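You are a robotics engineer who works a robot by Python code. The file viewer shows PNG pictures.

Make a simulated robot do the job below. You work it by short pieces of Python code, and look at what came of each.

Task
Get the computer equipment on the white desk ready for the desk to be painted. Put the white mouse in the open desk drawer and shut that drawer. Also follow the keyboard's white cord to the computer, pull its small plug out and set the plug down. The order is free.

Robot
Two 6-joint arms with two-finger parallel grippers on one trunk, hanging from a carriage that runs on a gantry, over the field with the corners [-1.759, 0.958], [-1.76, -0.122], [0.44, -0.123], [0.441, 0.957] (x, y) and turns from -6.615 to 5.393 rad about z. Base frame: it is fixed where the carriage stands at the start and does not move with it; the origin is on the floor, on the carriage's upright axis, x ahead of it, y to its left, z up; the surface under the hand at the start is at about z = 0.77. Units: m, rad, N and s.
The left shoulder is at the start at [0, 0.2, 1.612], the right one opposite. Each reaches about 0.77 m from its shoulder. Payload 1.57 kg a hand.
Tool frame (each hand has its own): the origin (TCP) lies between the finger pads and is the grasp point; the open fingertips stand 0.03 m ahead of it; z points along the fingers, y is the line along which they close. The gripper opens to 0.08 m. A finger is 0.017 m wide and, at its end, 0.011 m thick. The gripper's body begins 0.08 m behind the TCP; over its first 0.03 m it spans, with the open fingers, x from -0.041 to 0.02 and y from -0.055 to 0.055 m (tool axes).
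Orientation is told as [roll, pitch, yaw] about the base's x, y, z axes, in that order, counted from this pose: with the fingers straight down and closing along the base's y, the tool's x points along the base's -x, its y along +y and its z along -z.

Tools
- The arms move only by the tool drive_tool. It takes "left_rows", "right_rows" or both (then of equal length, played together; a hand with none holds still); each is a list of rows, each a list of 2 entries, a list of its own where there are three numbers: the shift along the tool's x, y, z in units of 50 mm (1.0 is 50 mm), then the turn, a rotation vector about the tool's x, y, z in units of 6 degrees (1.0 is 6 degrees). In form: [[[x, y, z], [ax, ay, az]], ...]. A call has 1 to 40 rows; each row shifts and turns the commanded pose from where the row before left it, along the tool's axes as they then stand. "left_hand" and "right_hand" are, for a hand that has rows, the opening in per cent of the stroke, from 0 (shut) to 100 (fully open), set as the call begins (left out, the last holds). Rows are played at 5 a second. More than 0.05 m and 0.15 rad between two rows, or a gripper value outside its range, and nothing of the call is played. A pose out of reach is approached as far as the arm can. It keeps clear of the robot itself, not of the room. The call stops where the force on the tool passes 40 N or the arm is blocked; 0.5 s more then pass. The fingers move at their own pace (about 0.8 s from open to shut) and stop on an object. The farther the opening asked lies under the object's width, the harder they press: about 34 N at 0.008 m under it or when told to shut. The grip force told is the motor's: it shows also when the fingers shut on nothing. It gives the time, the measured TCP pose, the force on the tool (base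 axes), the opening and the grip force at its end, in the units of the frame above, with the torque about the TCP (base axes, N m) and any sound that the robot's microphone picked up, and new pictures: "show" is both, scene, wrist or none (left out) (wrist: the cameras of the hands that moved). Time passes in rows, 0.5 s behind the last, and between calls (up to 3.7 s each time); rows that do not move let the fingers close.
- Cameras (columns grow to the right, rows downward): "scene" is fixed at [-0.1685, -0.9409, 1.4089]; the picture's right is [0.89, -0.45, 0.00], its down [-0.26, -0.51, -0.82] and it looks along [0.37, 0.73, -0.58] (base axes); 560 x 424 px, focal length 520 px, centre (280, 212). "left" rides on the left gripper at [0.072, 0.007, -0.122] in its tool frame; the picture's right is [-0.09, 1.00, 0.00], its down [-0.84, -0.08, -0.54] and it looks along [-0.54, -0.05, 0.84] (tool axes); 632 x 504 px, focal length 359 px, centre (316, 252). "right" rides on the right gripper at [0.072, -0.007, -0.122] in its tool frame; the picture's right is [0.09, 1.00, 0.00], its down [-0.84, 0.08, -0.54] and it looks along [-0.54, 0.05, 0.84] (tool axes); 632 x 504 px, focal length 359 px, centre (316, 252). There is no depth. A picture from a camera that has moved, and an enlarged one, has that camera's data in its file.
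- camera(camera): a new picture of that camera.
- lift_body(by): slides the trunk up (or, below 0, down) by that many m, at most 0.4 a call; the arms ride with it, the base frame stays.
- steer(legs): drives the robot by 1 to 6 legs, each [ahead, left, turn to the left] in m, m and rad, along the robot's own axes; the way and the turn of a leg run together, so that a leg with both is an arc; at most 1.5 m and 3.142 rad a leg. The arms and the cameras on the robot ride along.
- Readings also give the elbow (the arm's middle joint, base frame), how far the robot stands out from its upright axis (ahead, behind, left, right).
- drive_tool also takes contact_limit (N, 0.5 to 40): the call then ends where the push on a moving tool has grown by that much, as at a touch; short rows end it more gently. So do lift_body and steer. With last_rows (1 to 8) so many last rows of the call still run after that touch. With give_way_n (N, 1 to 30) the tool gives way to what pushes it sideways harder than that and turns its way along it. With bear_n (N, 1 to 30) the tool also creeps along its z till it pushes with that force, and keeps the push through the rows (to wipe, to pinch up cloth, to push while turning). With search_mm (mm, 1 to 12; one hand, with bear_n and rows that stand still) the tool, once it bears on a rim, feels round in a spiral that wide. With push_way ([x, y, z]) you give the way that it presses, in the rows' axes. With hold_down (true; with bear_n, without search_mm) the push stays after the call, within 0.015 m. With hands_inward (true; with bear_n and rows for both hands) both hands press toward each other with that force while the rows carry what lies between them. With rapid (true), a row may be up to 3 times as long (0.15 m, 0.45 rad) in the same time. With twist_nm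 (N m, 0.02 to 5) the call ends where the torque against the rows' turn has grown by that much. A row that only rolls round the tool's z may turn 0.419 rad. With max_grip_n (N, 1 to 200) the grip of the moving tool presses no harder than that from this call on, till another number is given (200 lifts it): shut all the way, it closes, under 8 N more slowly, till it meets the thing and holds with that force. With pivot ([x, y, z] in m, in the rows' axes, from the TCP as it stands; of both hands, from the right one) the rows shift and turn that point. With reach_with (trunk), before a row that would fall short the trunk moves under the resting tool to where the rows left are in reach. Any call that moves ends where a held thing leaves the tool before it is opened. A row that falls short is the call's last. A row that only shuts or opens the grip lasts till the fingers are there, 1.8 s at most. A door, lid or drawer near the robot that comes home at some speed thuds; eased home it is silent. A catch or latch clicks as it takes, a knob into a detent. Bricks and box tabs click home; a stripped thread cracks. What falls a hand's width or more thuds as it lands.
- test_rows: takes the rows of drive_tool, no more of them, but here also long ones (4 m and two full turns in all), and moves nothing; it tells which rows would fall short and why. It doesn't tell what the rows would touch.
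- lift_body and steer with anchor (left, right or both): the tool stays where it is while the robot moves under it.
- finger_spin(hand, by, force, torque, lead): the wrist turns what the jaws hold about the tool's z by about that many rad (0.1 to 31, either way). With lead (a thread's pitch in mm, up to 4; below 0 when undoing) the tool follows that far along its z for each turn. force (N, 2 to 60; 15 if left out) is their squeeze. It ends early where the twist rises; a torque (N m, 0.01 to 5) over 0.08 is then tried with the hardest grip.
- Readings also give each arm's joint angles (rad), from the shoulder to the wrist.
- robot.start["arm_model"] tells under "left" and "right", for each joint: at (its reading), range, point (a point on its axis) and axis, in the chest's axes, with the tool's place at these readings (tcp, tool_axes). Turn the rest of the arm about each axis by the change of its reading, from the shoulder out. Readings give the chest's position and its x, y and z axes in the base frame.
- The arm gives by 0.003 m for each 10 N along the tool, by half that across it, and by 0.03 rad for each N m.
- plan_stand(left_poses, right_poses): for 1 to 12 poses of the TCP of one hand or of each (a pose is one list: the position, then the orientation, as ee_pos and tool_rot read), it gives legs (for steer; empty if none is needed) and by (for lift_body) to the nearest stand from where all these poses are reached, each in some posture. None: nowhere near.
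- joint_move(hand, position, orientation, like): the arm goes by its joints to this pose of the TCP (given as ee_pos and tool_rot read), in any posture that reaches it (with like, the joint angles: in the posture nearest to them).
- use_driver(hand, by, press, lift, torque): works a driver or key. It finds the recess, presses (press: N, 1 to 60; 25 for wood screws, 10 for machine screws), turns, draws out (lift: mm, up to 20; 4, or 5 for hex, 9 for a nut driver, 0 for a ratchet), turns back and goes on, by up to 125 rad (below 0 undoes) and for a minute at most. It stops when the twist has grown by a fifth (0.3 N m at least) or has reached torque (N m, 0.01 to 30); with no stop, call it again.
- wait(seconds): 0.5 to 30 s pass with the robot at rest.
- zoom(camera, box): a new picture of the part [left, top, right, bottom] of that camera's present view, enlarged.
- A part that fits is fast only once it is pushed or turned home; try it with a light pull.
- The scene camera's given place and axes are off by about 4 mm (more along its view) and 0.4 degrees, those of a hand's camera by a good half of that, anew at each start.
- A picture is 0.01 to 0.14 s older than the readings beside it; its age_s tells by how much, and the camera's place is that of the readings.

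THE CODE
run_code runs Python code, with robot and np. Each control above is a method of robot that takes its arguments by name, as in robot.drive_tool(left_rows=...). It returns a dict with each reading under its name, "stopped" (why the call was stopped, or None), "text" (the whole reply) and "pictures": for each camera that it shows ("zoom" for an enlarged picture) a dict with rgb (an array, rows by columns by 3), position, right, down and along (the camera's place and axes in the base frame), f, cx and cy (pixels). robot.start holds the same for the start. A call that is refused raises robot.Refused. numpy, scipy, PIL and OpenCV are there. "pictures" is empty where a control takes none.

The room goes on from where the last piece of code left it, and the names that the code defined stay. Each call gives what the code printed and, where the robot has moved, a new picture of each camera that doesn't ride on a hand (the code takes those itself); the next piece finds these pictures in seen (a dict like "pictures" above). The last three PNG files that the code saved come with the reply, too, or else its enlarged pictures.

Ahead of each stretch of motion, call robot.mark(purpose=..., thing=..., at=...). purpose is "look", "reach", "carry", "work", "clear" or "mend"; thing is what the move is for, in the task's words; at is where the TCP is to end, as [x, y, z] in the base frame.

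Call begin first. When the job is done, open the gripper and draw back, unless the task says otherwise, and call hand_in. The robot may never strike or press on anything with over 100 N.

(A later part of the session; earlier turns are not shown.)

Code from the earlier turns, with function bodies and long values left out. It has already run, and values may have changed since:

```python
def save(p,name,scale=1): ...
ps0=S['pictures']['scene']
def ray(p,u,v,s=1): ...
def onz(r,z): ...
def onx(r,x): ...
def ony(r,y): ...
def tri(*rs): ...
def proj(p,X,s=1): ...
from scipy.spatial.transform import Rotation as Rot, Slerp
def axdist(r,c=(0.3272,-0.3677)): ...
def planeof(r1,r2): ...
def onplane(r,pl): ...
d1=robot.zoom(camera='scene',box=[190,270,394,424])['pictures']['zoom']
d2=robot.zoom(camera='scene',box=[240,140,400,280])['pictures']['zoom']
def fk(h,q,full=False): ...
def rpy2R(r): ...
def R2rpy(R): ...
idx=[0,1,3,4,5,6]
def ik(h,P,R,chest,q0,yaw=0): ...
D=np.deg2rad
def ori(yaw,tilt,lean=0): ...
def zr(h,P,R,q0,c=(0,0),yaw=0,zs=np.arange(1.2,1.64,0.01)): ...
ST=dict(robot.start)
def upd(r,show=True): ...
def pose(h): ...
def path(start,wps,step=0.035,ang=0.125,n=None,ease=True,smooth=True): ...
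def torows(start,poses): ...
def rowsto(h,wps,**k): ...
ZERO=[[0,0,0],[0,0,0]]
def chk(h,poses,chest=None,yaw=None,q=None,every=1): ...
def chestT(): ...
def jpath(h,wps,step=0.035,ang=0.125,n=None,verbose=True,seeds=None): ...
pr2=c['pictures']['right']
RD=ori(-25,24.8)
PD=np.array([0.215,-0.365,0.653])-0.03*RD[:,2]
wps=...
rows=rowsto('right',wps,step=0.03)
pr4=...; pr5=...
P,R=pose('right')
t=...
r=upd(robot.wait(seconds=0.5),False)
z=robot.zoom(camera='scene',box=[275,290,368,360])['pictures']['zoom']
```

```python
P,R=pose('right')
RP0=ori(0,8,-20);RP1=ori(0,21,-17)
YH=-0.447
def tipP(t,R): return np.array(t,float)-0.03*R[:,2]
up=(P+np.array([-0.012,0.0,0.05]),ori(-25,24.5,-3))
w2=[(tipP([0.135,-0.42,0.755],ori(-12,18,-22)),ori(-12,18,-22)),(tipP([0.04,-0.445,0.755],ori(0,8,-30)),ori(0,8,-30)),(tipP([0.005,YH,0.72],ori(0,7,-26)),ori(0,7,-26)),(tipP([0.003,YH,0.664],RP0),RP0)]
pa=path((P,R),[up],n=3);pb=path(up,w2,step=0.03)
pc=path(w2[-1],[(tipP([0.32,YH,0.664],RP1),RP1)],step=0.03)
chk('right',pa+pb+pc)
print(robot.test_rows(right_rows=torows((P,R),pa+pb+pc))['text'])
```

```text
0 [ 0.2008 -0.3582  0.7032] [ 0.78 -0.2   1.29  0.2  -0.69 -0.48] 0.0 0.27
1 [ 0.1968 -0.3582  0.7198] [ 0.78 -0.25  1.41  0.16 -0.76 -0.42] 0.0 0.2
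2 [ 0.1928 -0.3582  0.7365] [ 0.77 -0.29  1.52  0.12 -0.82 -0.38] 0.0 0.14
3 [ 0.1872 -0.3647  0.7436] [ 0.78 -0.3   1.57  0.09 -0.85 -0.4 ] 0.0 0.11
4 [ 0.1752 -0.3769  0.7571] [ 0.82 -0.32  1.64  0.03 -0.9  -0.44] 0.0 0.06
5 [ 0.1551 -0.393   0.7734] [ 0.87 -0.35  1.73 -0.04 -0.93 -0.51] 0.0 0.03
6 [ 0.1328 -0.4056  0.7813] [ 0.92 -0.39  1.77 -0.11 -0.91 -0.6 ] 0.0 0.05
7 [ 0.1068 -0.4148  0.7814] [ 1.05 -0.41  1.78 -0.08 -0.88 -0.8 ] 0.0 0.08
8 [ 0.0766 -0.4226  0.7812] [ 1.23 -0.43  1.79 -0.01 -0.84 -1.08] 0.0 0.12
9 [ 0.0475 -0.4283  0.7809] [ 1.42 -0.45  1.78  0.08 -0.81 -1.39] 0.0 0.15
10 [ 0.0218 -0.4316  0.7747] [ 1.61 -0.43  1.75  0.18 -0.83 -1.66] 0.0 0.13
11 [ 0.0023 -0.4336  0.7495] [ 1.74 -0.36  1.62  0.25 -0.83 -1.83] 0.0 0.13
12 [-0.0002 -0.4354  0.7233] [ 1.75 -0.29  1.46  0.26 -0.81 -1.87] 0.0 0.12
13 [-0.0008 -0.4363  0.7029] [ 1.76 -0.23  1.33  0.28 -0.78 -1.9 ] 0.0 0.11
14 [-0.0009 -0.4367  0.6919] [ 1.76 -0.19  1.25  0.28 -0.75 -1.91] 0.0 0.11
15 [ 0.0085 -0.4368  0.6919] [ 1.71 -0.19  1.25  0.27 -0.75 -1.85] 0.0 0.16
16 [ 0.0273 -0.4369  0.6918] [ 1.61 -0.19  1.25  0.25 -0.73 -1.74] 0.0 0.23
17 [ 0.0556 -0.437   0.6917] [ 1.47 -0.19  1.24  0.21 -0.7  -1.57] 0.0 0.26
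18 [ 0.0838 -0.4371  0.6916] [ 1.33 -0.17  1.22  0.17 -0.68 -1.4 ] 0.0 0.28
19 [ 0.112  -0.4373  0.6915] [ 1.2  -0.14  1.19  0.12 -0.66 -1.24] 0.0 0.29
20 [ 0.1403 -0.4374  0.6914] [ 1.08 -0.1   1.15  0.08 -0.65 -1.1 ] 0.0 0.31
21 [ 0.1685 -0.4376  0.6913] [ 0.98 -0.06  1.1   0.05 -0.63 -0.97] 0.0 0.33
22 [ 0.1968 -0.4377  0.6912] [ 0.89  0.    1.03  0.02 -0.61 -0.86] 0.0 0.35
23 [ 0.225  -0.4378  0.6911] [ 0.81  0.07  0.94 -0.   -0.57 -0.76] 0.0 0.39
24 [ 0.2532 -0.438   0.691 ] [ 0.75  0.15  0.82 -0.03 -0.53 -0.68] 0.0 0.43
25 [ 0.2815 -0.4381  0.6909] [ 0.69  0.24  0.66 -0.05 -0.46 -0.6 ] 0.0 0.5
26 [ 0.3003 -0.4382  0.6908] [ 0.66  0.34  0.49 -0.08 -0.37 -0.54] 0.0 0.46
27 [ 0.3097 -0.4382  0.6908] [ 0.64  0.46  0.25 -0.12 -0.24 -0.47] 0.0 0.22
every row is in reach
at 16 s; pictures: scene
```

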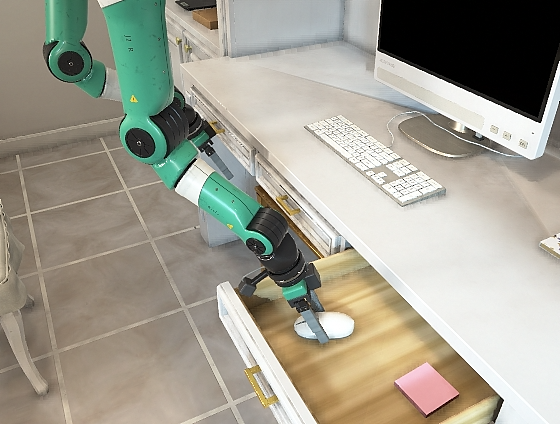

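```python
robot.mark(purpose='clear',thing='white mouse',at=up[0].tolist())
r=upd(robot.drive_tool(right_rows=[ZERO,ZERO,ZERO]+torows((P,R),pa),right_hand=92),False)
print(r['stopped'],r['right_ee_pos'],r['right_grip_width'])
if r['stopped'] is None:
    robot.mark(purpose='reach',thing='desk drawer handle',at=w2[-1][0].tolist())
    r=upd(robot.drive_tool(right_rows=rowsto('right',w2,step=0.03),right_hand=8,show='wrist'))
    pr6=r['pictures']['right'];save(pr6,'a.png',1.5)
    z=robot.zoom(camera='scene',box=[190,270,394,424])['pictures']['zoom'];save(z,'b.png',1.5)
```

```text
None [0.1945, -0.3608, 0.7365] 0.0736
time_s: 21.5
left_ee_pos: [0.2298, 0.2011, 0.7267]
left_tool_rot: [0.0, -0.501, 0.0]
left_wrist_force: [-0.8, -0.1, -0.3]
left_torque: [-0.03, -0.03, 0.0]
left_grip_width: 0.08
left_grasp_force: 0.1
left_joint angles: [0.002, -0.367, 0.0, 1.497, 0.002, -0.63, -0.002]
left_elbow: [-0.077, 0.1984, 1.0558]
right_ee_pos: [-0.0026, -0.4342, 0.6906]
right_tool_rot: [-0.344, -0.145, 0.0]
right_wrist_force: [0.0, 0.2, 0.4]
right_torque: [0.0, -0.05, 0.01]
right_grip_width: 0.0069
right_grasp_force: 0.2
right_joint angles: [1.778, -0.194, 0.0, 1.253, 0.297, -0.766, -1.937]
right_elbow: [0.0077, -0.1746, 1.0462]
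right joints allow a turn about the tool's z of: [4.887, -1.047]
trunk travel left (down, up): [-0.349, 0.287]
robot x, y, heading: [-0.0003, -0.0005, 0.001]
stands out: [0.281, 0.137, 0.263, 0.459]
chest position: [-0.0003, 0.0007, 1.3496]
chest axes: [[1.0, 0.0, 0.0], [0.0, 1.0, 0.0], [0.0, 0.0, 1.0]]
at 22 s; pictures: scene, a.png, b.png
```

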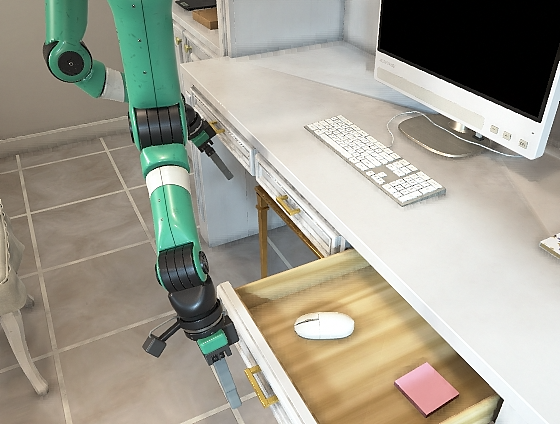

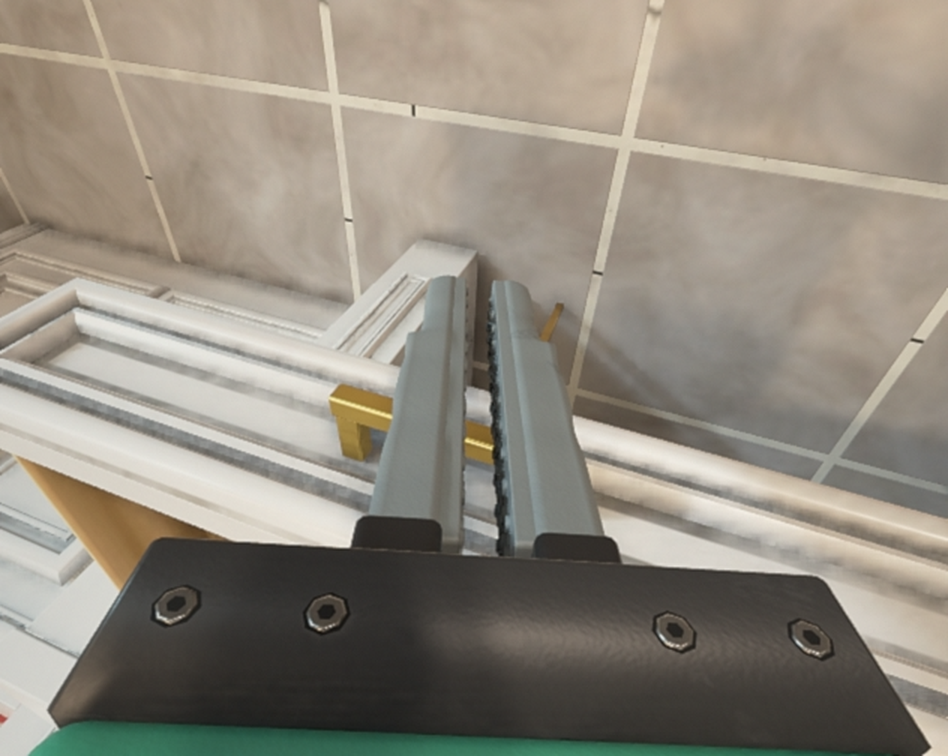

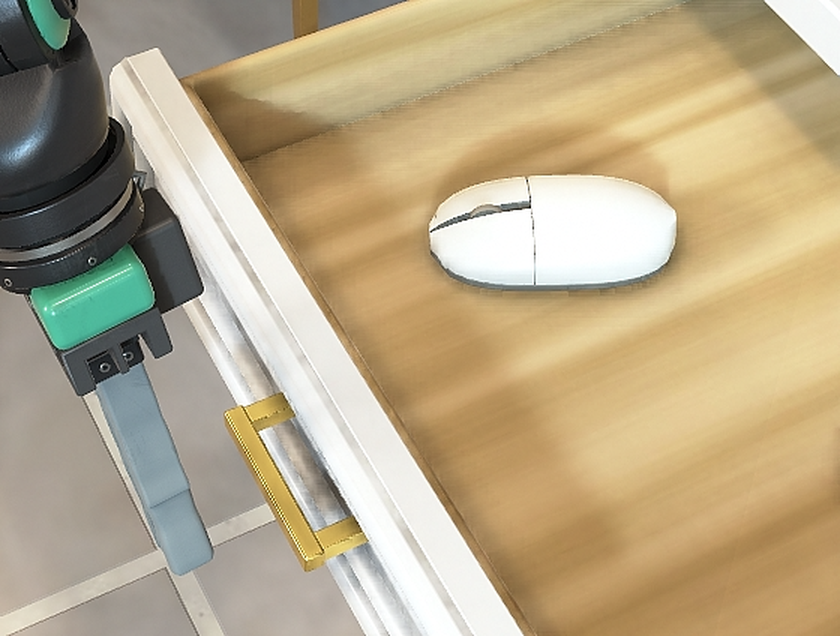

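```python
H=tri(ray(pr6,330,398,1.5),ray(d1,405,748,2));print(H)
print('closed handle',tri(ray(pr2,654,101,1.5),ray(d2,381,445,2)))
P,R=pose('right')
xs=[0.009,0.017,0.023,0.029,0.038,0.052,0.07,0.092,0.116,0.14,0.164,0.188,0.212,0.234,0.253,0.268,0.279,0.286,0.29]
sl=Slerp([0,0.31],Rot.from_matrix([R,RP1]))
def pushpose(x):
    Rr=sl(min(x,0.31)).as_matrix();return tipP([x,YH,0.663],Rr),Rr
if abs(H[0][2]-0.683)<0.008:
    robot.mark(purpose='work',thing='desk drawer',at=pushpose(0.312)[0].tolist())
    r=upd(robot.drive_tool(right_rows=torows((P,R),[pushpose(x) for x in xs]),show='wrist'))
    pr7=r['pictures']['right'];save(pr7,'a.png',1.5)
    z=robot.zoom(camera='scene',box=[300,220,560,417])['pictures']['zoom'];save(z,'b.png',1.5)
```

```text
(array([ 0.0327, -0.4884,  0.6865]), [0.0009, 0.0009])
closed handle (array([ 0.3132, -0.0477,  0.6878]), [0.0009, 0.0009])
time_s: 25.8
left_ee_pos: [0.2283, 0.1993, 0.7262]
left_tool_rot: [0.0, -0.5, 0.0]
left_wrist_force: [-0.7, 0.6, 0.0]
left_torque: [-0.01, -0.04, 0.01]
left_grip_width: 0.08
left_grasp_force: 0.0
left_joint angles: [0.002, -0.367, 0.0, 1.497, 0.002, -0.63, -0.002]
left_elbow: [-0.077, 0.1984, 1.0558]
right_ee_pos: [0.2796, -0.4395, 0.6906]
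right_tool_rot: [-0.308, -0.346, 0.0]
right_wrist_force: [-3.1, -0.7, -2.3]
right_torque: [0.01, 0.07, 0.0]
right_grip_width: 0.0069
right_grasp_force: 0.0
right_joint angles: [0.691, 0.239, 0.0, 0.672, -0.063, -0.454, -0.586]
right_elbow: [0.0777, -0.2676, 1.0619]
right joints allow a turn about the tool's z of: [3.491, -2.443]
trunk travel left (down, up): [-0.349, 0.287]
robot x, y, heading: [-0.0003, -0.0005, 0.001]
stands out: [0.298, 0.137, 0.263, 0.462]
chest position: [-0.0003, -0.0011, 1.3487]
chest axes: [[1.0, 0.0, -0.0005], [0.0, 1.0, 0.0001], [0.0005, -0.0001, 1.0]]
at 26 s; pictures: scene, a.png, b.png
```

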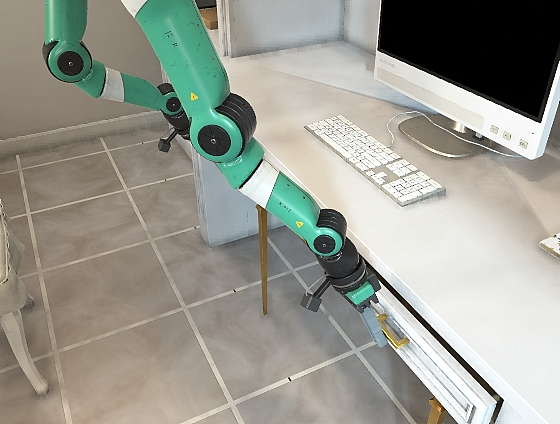

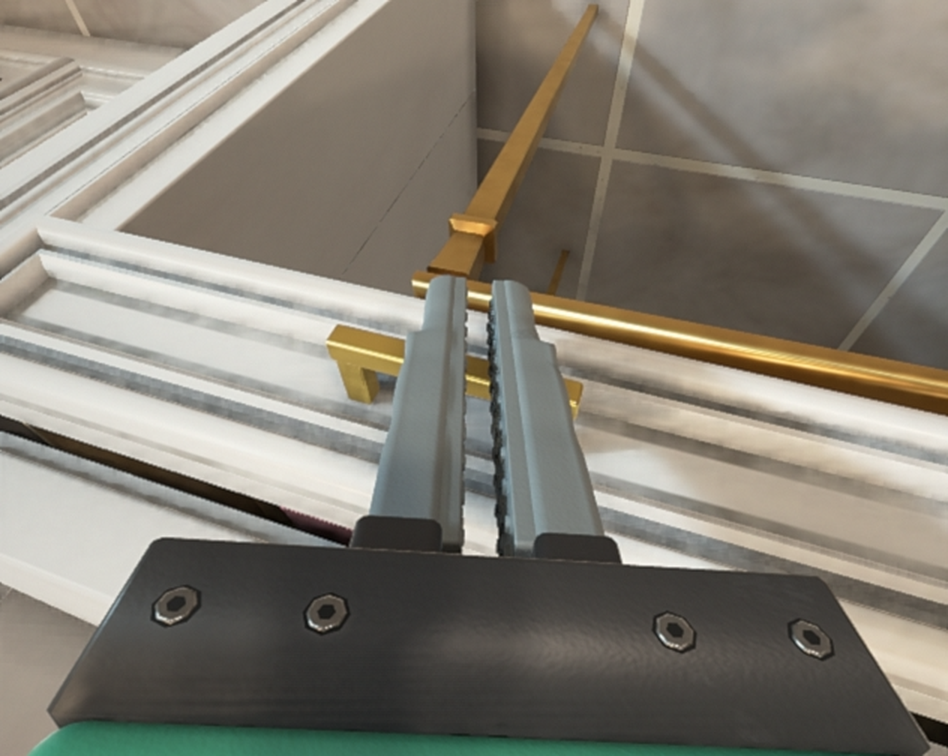

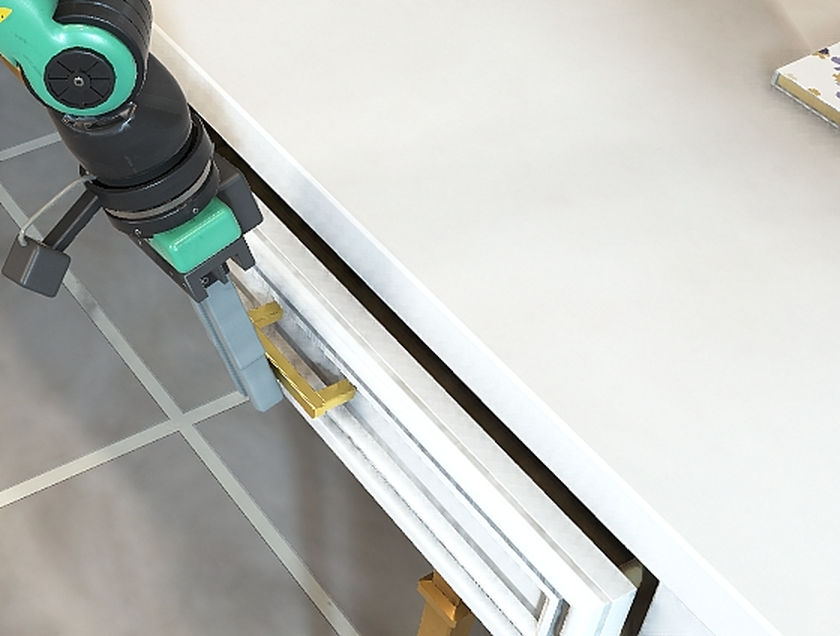

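```python
P,R=pose('right')
ps=[pushpose(x) for x in np.arange(0.293,0.3215,0.0025)]
r=upd(robot.drive_tool(right_rows=torows((P,R),ps),contact_limit=8,show='wrist'))
pr8=r['pictures']['right'];save(pr8,'a.png',1.5)
zc=robot.zoom(camera='scene',box=[300,220,560,417])['pictures']['zoom'];save(zc,'b.png',1.5)
```

```text
time_s: 28.7
left_ee_pos: [0.228, 0.1992, 0.7261]
left_tool_rot: [0.0, -0.5, 0.0]
left_wrist_force: [-0.5, -0.3, 0.4]
left_torque: [-0.01, 0.04, 0.0]
left_grip_width: 0.08
left_grasp_force: 0.0
left_joint angles: [0.002, -0.367, 0.0, 1.497, 0.0, -0.632, -0.002]
left_elbow: [-0.077, 0.1984, 1.0558]
right_ee_pos: [0.3012, -0.4363, 0.6874]
right_tool_rot: [-0.288, -0.367, -0.002]
right_wrist_force: [-4.6, -1.3, -4.7]
right_torque: [0.02, 0.09, -0.03]
right_grip_width: 0.0068
right_grasp_force: 0.1
right_joint angles: [0.654, 0.375, 0.0, 0.407, -0.052, -0.319, -0.555]
right_elbow: [0.1143, -0.2882, 1.0795]
right joints allow a turn about the tool's z of: [3.491, -2.443]
trunk travel left (down, up): [-0.349, 0.287]
robot x, y, heading: [-0.0002, -0.0005, 0.001]
stands out: [0.321, 0.138, 0.263, 0.459]
chest position: [-0.0004, -0.0011, 1.3486]
chest axes: [[1.0, 0.0002, -0.0008], [-0.0002, 1.0, 0.0], [0.0008, 0.0, 1.0]]
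heard: thud
stopped in row 12 (right hand): the force on the tool changed by as much as was asked; the commanded pose now lies on the row's line, as far along as the tool got
at 29 s; pictures: scene, a.png, b.png
```

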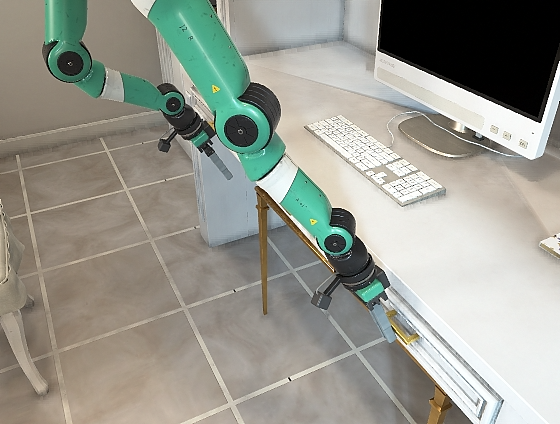

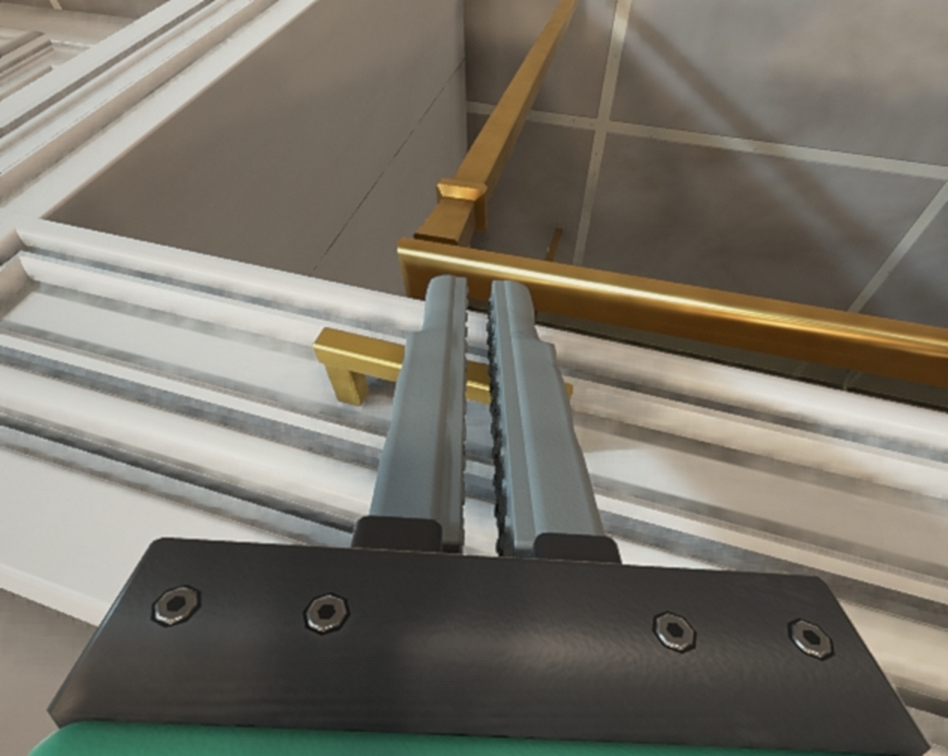

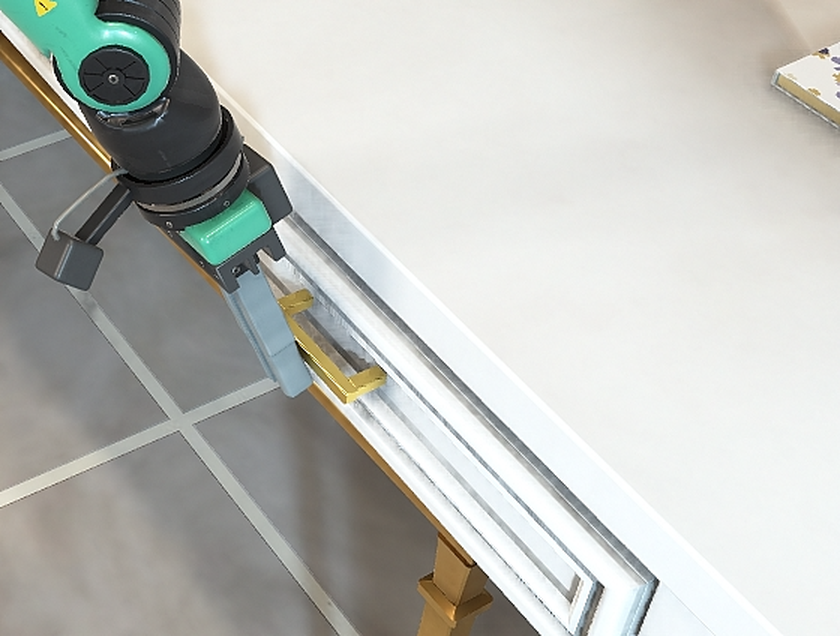

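```python
print('handle',tri(ray(pr8,313,346,1.5),ray(zc,345,395,1.5)))
print('hutch side front',onz(ray(ps0,460,113,2),0.77))
def oriU(head,down):  # camera on top
    return ori(head,90-down)@Rot.from_euler('z',np.pi).as_matrix()
PL=np.array([0.850,-0.082,0.797]);RG=oriU(2.7,12)
RS=oriU(-10,60)
keyp=[(PL-0.024*RG[:,2],RG),(PL-0.024*RG[:,2]+[-0.1,-0.005,0.01],RG),(PL-0.024*RG[:,2]+[-0.2,-0.01,0.03],RG),(np.array([0.70,-0.20,0.78])-0.024*RS[:,2],RS)]
res=[]
for sx in (0.34,0.38,0.42):
  for sy in (0.02,0.06,0.1):
    for z in (1.26,1.29,1.32,1.349):
        hd=D(-45);c=np.array([sx+0.2*np.sin(hd),sy-0.2*np.cos(hd),z])
        best=None
        for s7 in (2.6,-2.6):
            q=[0.2,0,0,0.8,0.6*np.sign(s7),0.6,s7];qs=[];es=[];ms=[]
            for p,rr in keyp:
                q,e,m=ik('left',p,rr,c,q,hd);qs.append(q);es.append(e);ms.append(m)
            if max(es)<1e-3: print(sx,sy,z,round(min(ms),2),[np.round(q[idx],2).tolist() for q in qs])
```

```text
handle (array([ 0.3136, -0.4881,  0.6865]), [0.0002, 0.0002])
hutch side front [0.5264 0.838  0.77  ]
0.34 0.06 1.26 0.02 [[0.26, 0.25, 0.91, 1.3, 0.58, 2.02], [0.03, -0.07, 1.36, 1.59, 0.78, 1.76], [-0.4, -0.26, 1.63, 1.72, 1.2, 1.71], [-0.0, 0.23, 1.59, 2.84, 1.38, 0.6]]
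0.34 0.06 1.29 0.03 [[0.26, 0.39, 0.5, 0.97, 0.69, 2.42], [0.03, -0.01, 1.15, 1.44, 0.79, 1.97], [-0.4, -0.22, 1.46, 1.67, 1.18, 1.85], [-0.0, 0.22, 1.46, 2.83, 1.26, 0.64]]
0.34 0.1 1.26 0.05 [[0.16, 0.36, 0.73, 1.29, 0.69, 2.09], [-0.08, 0.03, 1.24, 1.61, 0.89, 1.78], [-0.47, -0.15, 1.53, 1.73, 1.27, 1.7], [-0.08, 0.33, 1.44, 2.81, 1.35, 0.69]]
0.38 0.02 1.26 0.02 [[0.32, 0.03, 1.2, 1.39, 0.51, 1.89], [0.04, -0.25, 1.53, 1.57, 0.77, 1.77], [-0.57, -0.42, 1.74, 1.74, 1.36, 1.79], [-0.0, 0.04, 1.83, 2.85, 1.43, 0.59]]
0.38 0.02 1.29 0.02 [[0.32, 0.1, 0.96, 1.12, 0.56, 2.21], [0.04, -0.2, 1.34, 1.44, 0.78, 1.97], [-0.57, -0.38, 1.57, 1.71, 1.34, 1.91], [-0.0, 0.03, 1.71, 2.84, 1.31, 0.63]]
0.38 0.02 1.32 0.04 [[0.32, 0.24, 0.57, 0.83, 0.7, 2.56], [0.04, -0.13, 1.12, 1.29, 0.81, 2.18], [-0.57, -0.32, 1.38, 1.68, 1.32, 2.05], [-0.0, 0.03, 1.58, 2.83, 1.19, 0.67]]
0.38 0.06 1.26 0.05 [[0.19, 0.11, 1.11, 1.43, 0.63, 1.89], [-0.11, -0.16, 1.45, 1.62, 0.91, 1.76], [-0.62, -0.3, 1.66, 1.75, 1.41, 1.76], [-0.09, 0.14, 1.71, 2.81, 1.44, 0.68]]
0.38 0.06 1.29 0.06 [[0.19, 0.19, 0.84, 1.2, 0.68, 2.19], [-0.11, -0.1, 1.25, 1.51, 0.91, 1.94], [-0.62, -0.26, 1.49, 1.73, 1.39, 1.88], [-0.09, 0.13, 1.59, 2.8, 1.32, 0.72]]
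0.38 0.1 1.26 0.08 [[0.08, 0.2, 0.97, 1.45, 0.74, 1.93], [-0.22, -0.05, 1.34, 1.65, 1.02, 1.77], [-0.65, -0.17, 1.56, 1.76, 1.45, 1.74], [-0.17, 0.24, 1.56, 2.78, 1.42, 0.76]]
0.38 0.1 1.29 0.09 [[0.08, 0.32, 0.63, 1.22, 0.79, 2.25], [-0.22, 0.01, 1.13, 1.55, 1.01, 1.95], [-0.65, -0.13, 1.38, 1.74, 1.42, 1.87], [-0.17, 0.24, 1.44, 2.77, 1.31, 0.81]]
0.42 0.02 1.26 0.06 [[0.24, -0.09, 1.34, 1.46, 0.58, 1.84], [-0.15, -0.33, 1.59, 1.61, 0.95, 1.81], [-0.89, -0.43, 1.74, 1.81, 1.66, 1.85], [-0.11, -0.05, 1.93, 2.8, 1.48, 0.69]]
0.42 0.02 1.29 0.07 [[0.24, -0.03, 1.12, 1.24, 0.61, 2.11], [-0.15, -0.28, 1.41, 1.52, 0.95, 1.97], [-0.89, -0.38, 1.58, 1.82, 1.63, 1.97], [-0.11, -0.06, 1.81, 2.8, 1.36, 0.73]]
0.42 0.02 1.32 0.08 [[0.24, 0.07, 0.84, 1.02, 0.7, 2.39], [-0.15, -0.21, 1.19, 1.42, 0.97, 2.14], [-0.89, -0.33, 1.39, 1.83, 1.6, 2.1], [-0.11, -0.06, 1.68, 2.78, 1.24, 0.77]]
0.42 0.06 1.26 0.09 [[0.1, -0.01, 1.25, 1.51, 0.72, 1.84], [-0.28, -0.23, 1.51, 1.66, 1.08, 1.79], [-0.86, -0.3, 1.66, 1.8, 1.65, 1.81], [-0.2, 0.06, 1.81, 2.77, 1.49, 0.77]]
0.42 0.06 1.29 0.1 [[0.1, 0.06, 1.02, 1.33, 0.74, 2.08], [-0.28, -0.18, 1.32, 1.58, 1.07, 1.94], [-0.86, -0.26, 1.49, 1.81, 1.62, 1.93], [-0.2, 0.05, 1.69, 2.76, 1.38, 0.82]]
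0.42 0.06 1.32 0.11 [[0.1, 0.17, 0.68, 1.12, 0.81, 2.37], [-0.28, -0.1, 1.1, 1.5, 1.08, 2.12], [-0.86, -0.21, 1.3, 1.81, 1.58, 2.06], [-0.2, 0.05, 1.56, 2.75, 1.26, 0.87]]
0.42 0.1 1.26 0.12 [[-0.02, 0.09, 1.13, 1.53, 0.82, 1.86], [-0.37, -0.11, 1.4, 1.68, 1.17, 1.79], [-0.85, -0.18, 1.56, 1.8, 1.64, 1.78], [-0.27, 0.17, 1.66, 2.74, 1.49, 0.84]]
0.42 0.1 1.29 0.12 [[-0.02, 0.17, 0.87, 1.37, 0.85, 2.1], [-0.37, -0.06, 1.21, 1.62, 1.15, 1.94], [-0.85, -0.14, 1.38, 1.8, 1.61, 1.91], [-0.27, 0.16, 1.54, 2.74, 1.37, 0.89]]
at 29 s; pictures: none, as the robot has not moved
```

```python
def gpts(w=0.08):
    pts=[]
    for z,hx,t in [(0.03,.0085,.011),(0,.0095,.013),(-0.03,.010,.016),(-0.064,.0108,.016),(-0.066,.0125,.016),(-0.079,.0125,.016)]:
        for sx in(-1,1):
            for sy in(-1,1):
                pts+=[[sx*hx,sy*w/2,z],[sx*hx,sy*(w/2+t),z]]
    pts+=[[x,y,z] for x in(-.02,.02) for y in(-.046,0,.046) for z in(-.08,-.12)]
    pts+=[[-.041,y,z] for y in(-.02,.02) for z in(-.092,-.13)]
    pts+=[[.072+a,.007+b,-.122+c] for a in(-.018,.024) for b in(-.013,.013) for c in(-.03,.008)]
    pts+=[[.036*np.cos(a),.036*np.sin(a),z] for a in np.arange(0,6.28,.785) for z in(-.13,-.225)]
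    return np.array(pts)
def deskclear(P,R,w=0.08):
    X=P+gpts(w)@R.T
    dx=np.maximum(0.312-X[:,0],0);dz=np.maximum(X[:,2]-0.77,0)
    return round(np.hypot(dx,dz).min(),3)
HD=D(-45);C2=np.array([0.41+0.2*np.sin(HD),0.06-0.2*np.cos(HD),1.29])
PRE=PL-0.024*RG[:,2]+[-0.17,-0.008,0.025]
qpre,e,m=ik('left',PRE,RG,C2,[-.6,-.2,0,1.4,1.7,1.4,1.9],HD);print(qpre,e,m)
c,Z=chestT();a,A=fk('left',qpre);PJ=c+Z@a;RJ=Rot.from_matrix(Z@A).as_matrix();print(PJ,R2rpy(RJ))
LUP=(np.array([0.255,0.215,0.85]),ori(10,52))
pl_=path(pose('left'),[LUP],n=8);ql=chk('left',pl_);print([deskclear(*p) for p in pl_])
for t in np.linspace(0,1,11):
    a,A=fk('left',ql+(qpre-ql)*t);print(round(t,1),c+a,deskclear(c+a,A))
RB=(np.array([0.14,-0.43,0.72]),ori(0,16,-20))
pr_=path(pose('right'),[RB],n=8);chk('right',pr_)
print(robot.test_rows(left_rows=torows(pose('left'),pl_),right_rows=torows(pose('right'),pr_))['text'])
d=C2[:2]-np.array(ST['robot x, y, heading'][:2]);th=HD-ST['robot x, y, heading'][2]
R2=lambda a:np.array([[np.cos(a),-np.sin(a)],[np.sin(a),np.cos(a)]])
v=R2(-th/2)@d*(th/2)/np.sin(th/2);print(v)
for t in (0.25,.5,.75,1):
    cc=R2(th*t/2)@v*t*np.sin(th*t/2)/(th*t/2);print(cc,cc+R2(th*t)@RB[0][:2],cc+R2(th*t)@PJ[:2])
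```

```text
[-0.619  -0.256   0.      1.4634  1.7269  1.387   1.9071] 7.068226409297424e-09 0.6200883773685542
[0.2805 0.2667 0.8856] [ 0.      1.3614 -2.3081]
0 [0.2295 0.2001 0.733 ] [ 0.   -0.38  1.53 -0.01 -0.62  0.01] 0.0 0.34
1 [0.2325 0.2018 0.7468] [-0.01 -0.42  1.59 -0.04 -0.61  0.07] 0.0 0.35
2 [0.237  0.2045 0.7674] [-0.03 -0.46  1.67 -0.11 -0.58  0.16] 0.0 0.38
3 [0.2415 0.2071 0.7881] [-0.06 -0.5   1.74 -0.19 -0.56  0.27] 0.0 0.4
4 [0.246  0.2097 0.8087] [-0.09 -0.53  1.8  -0.3  -0.54  0.4 ] 0.0 0.42
5 [0.2505 0.2124 0.8294] [-0.13 -0.56  1.86 -0.42 -0.52  0.56] 0.0 0.44
6 [0.2535 0.2141 0.8431] [-0.16 -0.57  1.89 -0.52 -0.52  0.67] 0.0 0.44
7 [0.255 0.215 0.85 ] [-0.18 -0.58  1.91 -0.57 -0.52  0.73] 0.0 0.44
[np.float64(0.06), np.float64(0.055), np.float64(0.047), np.float64(0.04), np.float64(0.04), np.float64(0.05), np.float64(0.058), np.float64(0.063)]
0.0 [0.2552 0.2147 0.85  ] 0.062
0.1 [0.2768 0.1616 0.8611] 0.054
0.2 [0.2945 0.1223 0.8859] 0.064
0.3 [0.3096 0.101  0.9173] 0.091
0.4 [0.3228 0.0989 0.948 ] 0.125
0.5 [0.3335 0.1141 0.9708] 0.143
0.6 [0.3403 0.1423 0.9806] 0.153
0.7 [0.3408 0.1775 0.9749] 0.156
0.8 [0.3323 0.2135 0.9543] 0.146
0.9 [0.3126 0.2445 0.9226] 0.134
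1.0 [0.2808 0.2664 0.8856] 0.101
0 [ 0.2922 -0.436   0.6892] [ 0.67  0.28  0.6  -0.04 -0.42 -0.58] 0.0 0.54
1 [ 0.2743 -0.4353  0.6928] [ 0.7   0.18  0.78 -0.03 -0.5  -0.62] 0.0 0.46
2 [ 0.2475 -0.4342  0.6983] [ 0.75  0.08  0.96 -0.01 -0.58 -0.69] 0.0 0.38
3 [ 0.2206 -0.4332  0.7037] [ 0.81 -0.01  1.1   0.01 -0.64 -0.77] 0.0 0.32
4 [ 0.1937 -0.4321  0.7091] [ 0.89 -0.09  1.21  0.03 -0.68 -0.85] 0.0 0.28
5 [ 0.1669 -0.431   0.7146] [ 0.98 -0.15  1.3   0.06 -0.71 -0.96] 0.0 0.25
6 [ 0.149  -0.4304  0.7182] [ 1.04 -0.19  1.36  0.09 -0.73 -1.04] 0.0 0.23
7 [ 0.14 -0.43  0.72] [ 1.08 -0.21  1.38  0.1  -0.74 -1.09] 0.0 0.22
every row is in reach
[0.2866 0.029 ]
[0.0719 0.0002] [ 0.1252 -0.4489] [0.3991 0.2069]
[ 0.1424 -0.0137] [ 0.107  -0.4645] [0.5037 0.1251]
[ 0.2089 -0.0411] [ 0.0861 -0.4763] [0.5904 0.0245]
[ 0.2688 -0.0809] [ 0.0633 -0.4838] [ 0.6557 -0.0911]
at 29 s; pictures: scene
```

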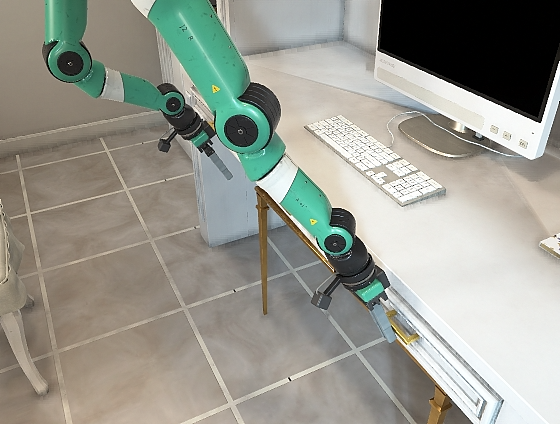

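```python
qup=np.array([-0.03,-0.56,0,1.88,0.05,-0.44,0.15]);a,A=fk('left',qup);LUP=(c+a,Rot.from_matrix(A).as_matrix());print(LUP[0])
pl_=path(pose('left'),[LUP],n=8);cl=[deskclear(*p) for p in pl_]
for t in np.linspace(0,1,11):
    a,A=fk('left',qup+(qpre-qup)*t);cl.append(deskclear(c+a,A))
lr=torows(pose('left'),pl_);rr=torows(pose('right'),pr_)
t=robot.test_rows(left_rows=lr,right_rows=rr)['text'];print(t,min(cl))
if t.startswith('every') and min(cl)>0.03:
    robot.mark(purpose='clear',thing='desk drawer',at=RB[0].tolist())
    r=upd(robot.drive_tool(left_rows=lr,right_rows=rr,right_hand=100,left_hand=45),False);print(r['stopped'],r['left_joint angles'])
    robot.mark(purpose='reach',thing="keyboard cord's small plug",at=(PL-0.024*RG[:,2]).tolist())
    r=upd(robot.joint_move(hand='left',position=PJ.tolist(),orientation=R2rpy(RJ).tolist(),like=qpre.tolist()))
    pl1=robot.camera(camera='left')['pictures']['left'];save(pl1,'a.png',1.5)
```

```text
[0.2596 0.1859 0.8402]
every row is in reach 0.04
None [-0.026, -0.555, 0.0, 1.874, 0.061, -0.442, 0.134]
time_s: 33.6
left_ee_pos: [0.2797, 0.2668, 0.8852]
left_tool_rot: [0.018, 1.365, -2.292]
left_wrist_force: [-0.6, 0.1, 1.5]
left_torque: [-0.02, 0.0, -0.01]
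left_grip_width: 0.0354
left_grasp_force: 0.2
left_joint angles: [-0.627, -0.255, 0.0, 1.452, 1.724, 1.395, 1.922]
left_elbow: [-0.0341, 0.2232, 1.0471]
right_ee_pos: [0.1407, -0.43, 0.7211]
right_tool_rot: [-0.356, -0.284, 0.0]
right_wrist_force: [0.5, -0.4, -1.5]
right_torque: [0.0, 0.04, 0.02]
right_grip_width: 0.0795
right_grasp_force: 0.1
right_joint angles: [1.075, -0.208, 0.0, 1.375, 0.099, -0.724, -1.086]
right_elbow: [-0.0129, -0.1741, 1.0433]
trunk travel left (down, up): [-0.349, 0.287]
robot x, y, heading: [-0.0003, -0.0005, 0.001]
stands out: [0.323, 0.107, 0.309, 0.488]
chest position: [0.0002, -0.0011, 1.3487]
chest axes: [[1.0, 0.0, 0.0], [0.0, 1.0, 0.0], [0.0, 0.0, 1.0]]
at 34 s; pictures: scene, a.png
```

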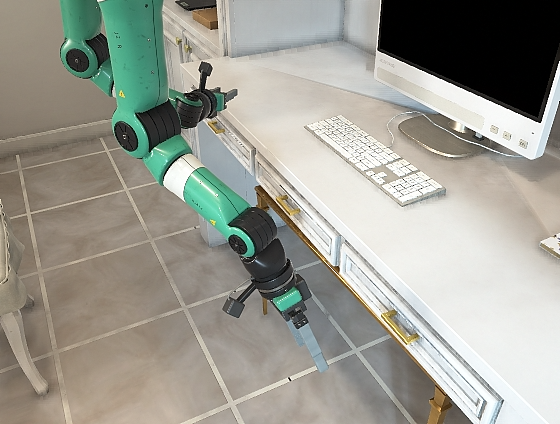

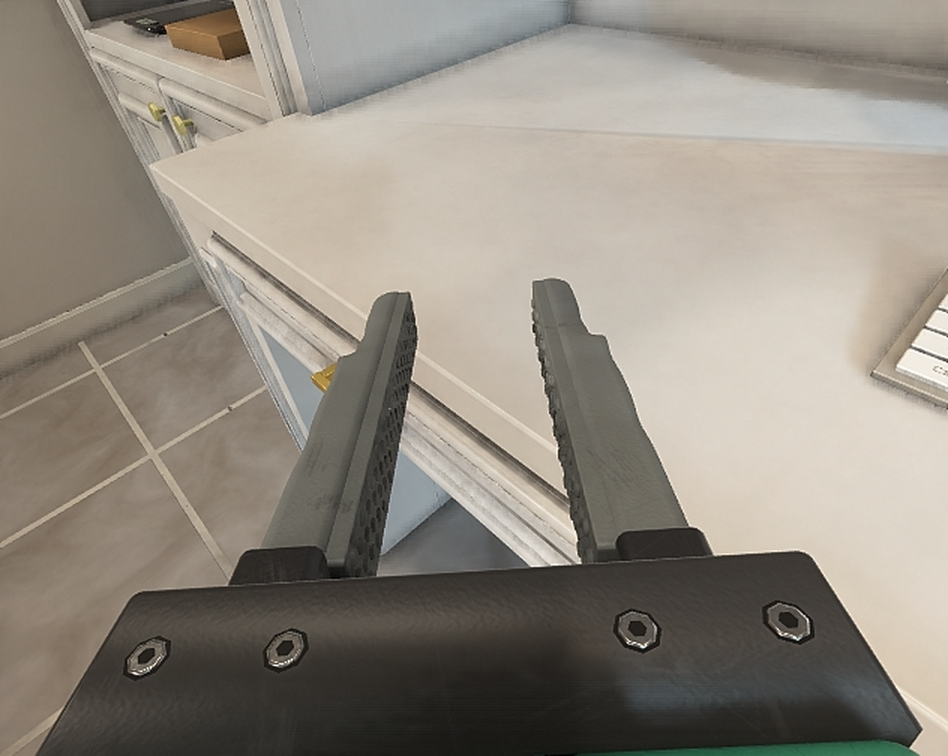

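```python
r=upd(robot.steer(legs=[[float(v[0]),float(v[1]),float(th)]]))
pl2=robot.camera(camera='left')['pictures']['left'];save(pl2,'a.png',1.5)
print(pl2['position'],proj(pl2,PL))
u,w=proj(pl2,PL);zl2=robot.zoom(camera='left',box=[int(u-79),max(0,int(w-50)),int(u+79),max(0,int(w-50))+126])['pictures']['zoom'];save(zl2,'b.png',1.5)
```

```text
time_s: 36.3
left_ee_pos: [0.6497, -0.0887, 0.885]
left_tool_rot: [0.007, 1.364, -3.089]
left_wrist_force: [0.0, -0.1, -0.4]
left_torque: [0.02, 0.02, 0.0]
left_grip_width: 0.0354
left_grasp_force: 0.1
left_joint angles: [-0.627, -0.255, 0.0, 1.454, 1.724, 1.393, 1.918]
left_elbow: [0.3969, 0.1072, 1.0467]
right_ee_pos: [0.0588, -0.4816, 0.7201]
right_tool_rot: [-0.355, -0.282, -0.787]
right_wrist_force: [-0.4, 1.0, 0.4]
right_torque: [-0.02, -0.01, -0.02]
right_grip_width: 0.0795
right_grasp_force: 0.0
right_joint angles: [1.075, -0.208, 0.0, 1.375, 0.099, -0.724, -1.086]
right_elbow: [0.1319, -0.1933, 1.0451]
trunk travel left (down, up): [-0.349, 0.287]
robot x, y, heading: [0.2612, -0.0805, -0.793]
stands out: [0.323, 0.107, 0.309, 0.488]
chest position: [0.2632, -0.0785, 1.3486]
chest axes: [[0.7058, -0.7084, 0.0001], [0.7084, 0.7058, 0.0], [-0.0001, 0.0001, 1.0]]
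[ 0.5477 -0.0993  0.9796] [323.457  166.0538]
at 36 s; pictures: scene, a.png, b.png
```

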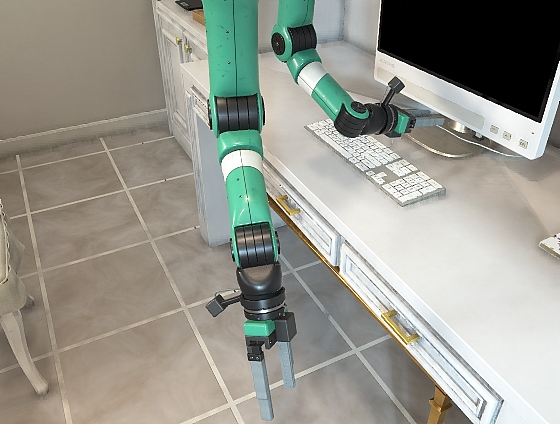

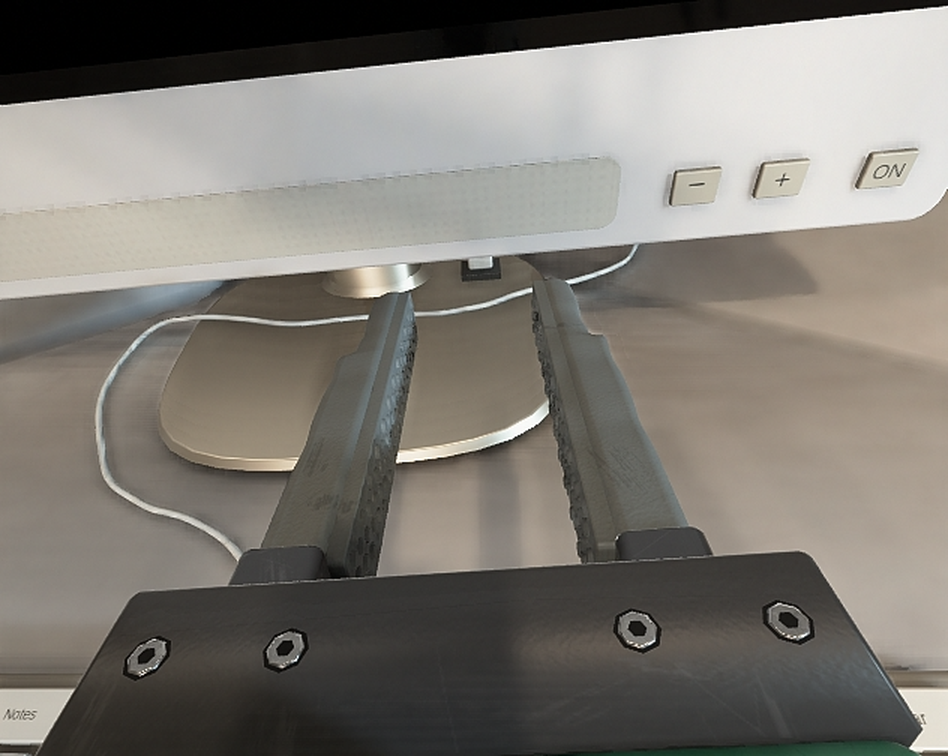

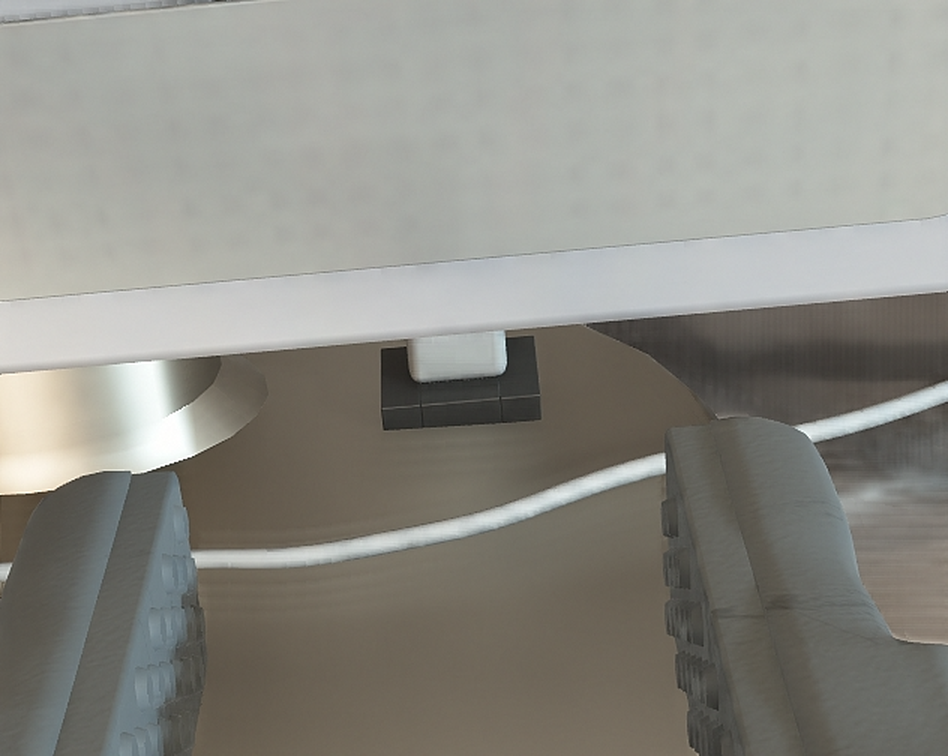

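```python
zl2b=robot.zoom(camera='left',box=[380,80,560,224])['pictures']['zoom']
zl2c=robot.zoom(camera='left',box=[230,220,410,364])['pictures']['zoom']
r=upd(robot.lift_body(by=-0.06))
pl3=robot.camera(camera='left')['pictures']['left'];save(pl3,'a.png',1.5)
print(pl3['position'],proj(pl3,PL))
u,w=proj(pl3,PL);zl3=robot.zoom(camera='left',box=[int(u-79),max(0,int(w-50)),int(u+79),max(0,int(w-50))+126])['pictures']['zoom'];save(zl3,'b.png',1.5)
zs3=robot.zoom(camera='scene',box=[360,65,500,171])['pictures']['zoom'];save(zs3,'c.png',2)
```

```text
time_s: 37.6
left_ee_pos: [0.6501, -0.0894, 0.8262]
left_tool_rot: [0.004, 1.365, -3.091]
left_wrist_force: [-0.1, -0.2, -0.1]
left_torque: [-0.01, 0.01, -0.01]
left_grip_width: 0.0354
left_grasp_force: 0.0
left_joint angles: [-0.627, -0.257, 0.0, 1.463, 1.726, 1.395, 1.911]
left_elbow: [0.4002, 0.1075, 0.9893]
right_ee_pos: [0.059, -0.4824, 0.6608]
right_tool_rot: [-0.355, -0.282, -0.787]
right_wrist_force: [0.3, -0.5, 0.2]
right_torque: [-0.03, 0.04, 0.04]
right_grip_width: 0.0795
right_grasp_force: 0.2
right_joint angles: [1.075, -0.211, 0.0, 1.384, 0.098, -0.731, -1.084]
right_elbow: [0.1303, -0.1895, 0.9852]
trunk travel left (down, up): [-0.289, 0.347]
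robot x, y, heading: [0.2615, -0.0807, -0.793]
stands out: [0.323, 0.107, 0.309, 0.488]
chest position: [0.2638, -0.0782, 1.2888]
chest axes: [[0.7056, -0.7087, -0.0001], [0.7087, 0.7056, 0.0001], [0.0, -0.0001, 1.0]]
[ 0.5475 -0.0992  0.9226] [317.8195 106.6051]
at 38 s; pictures: scene, a.png, b.png, c.png
```

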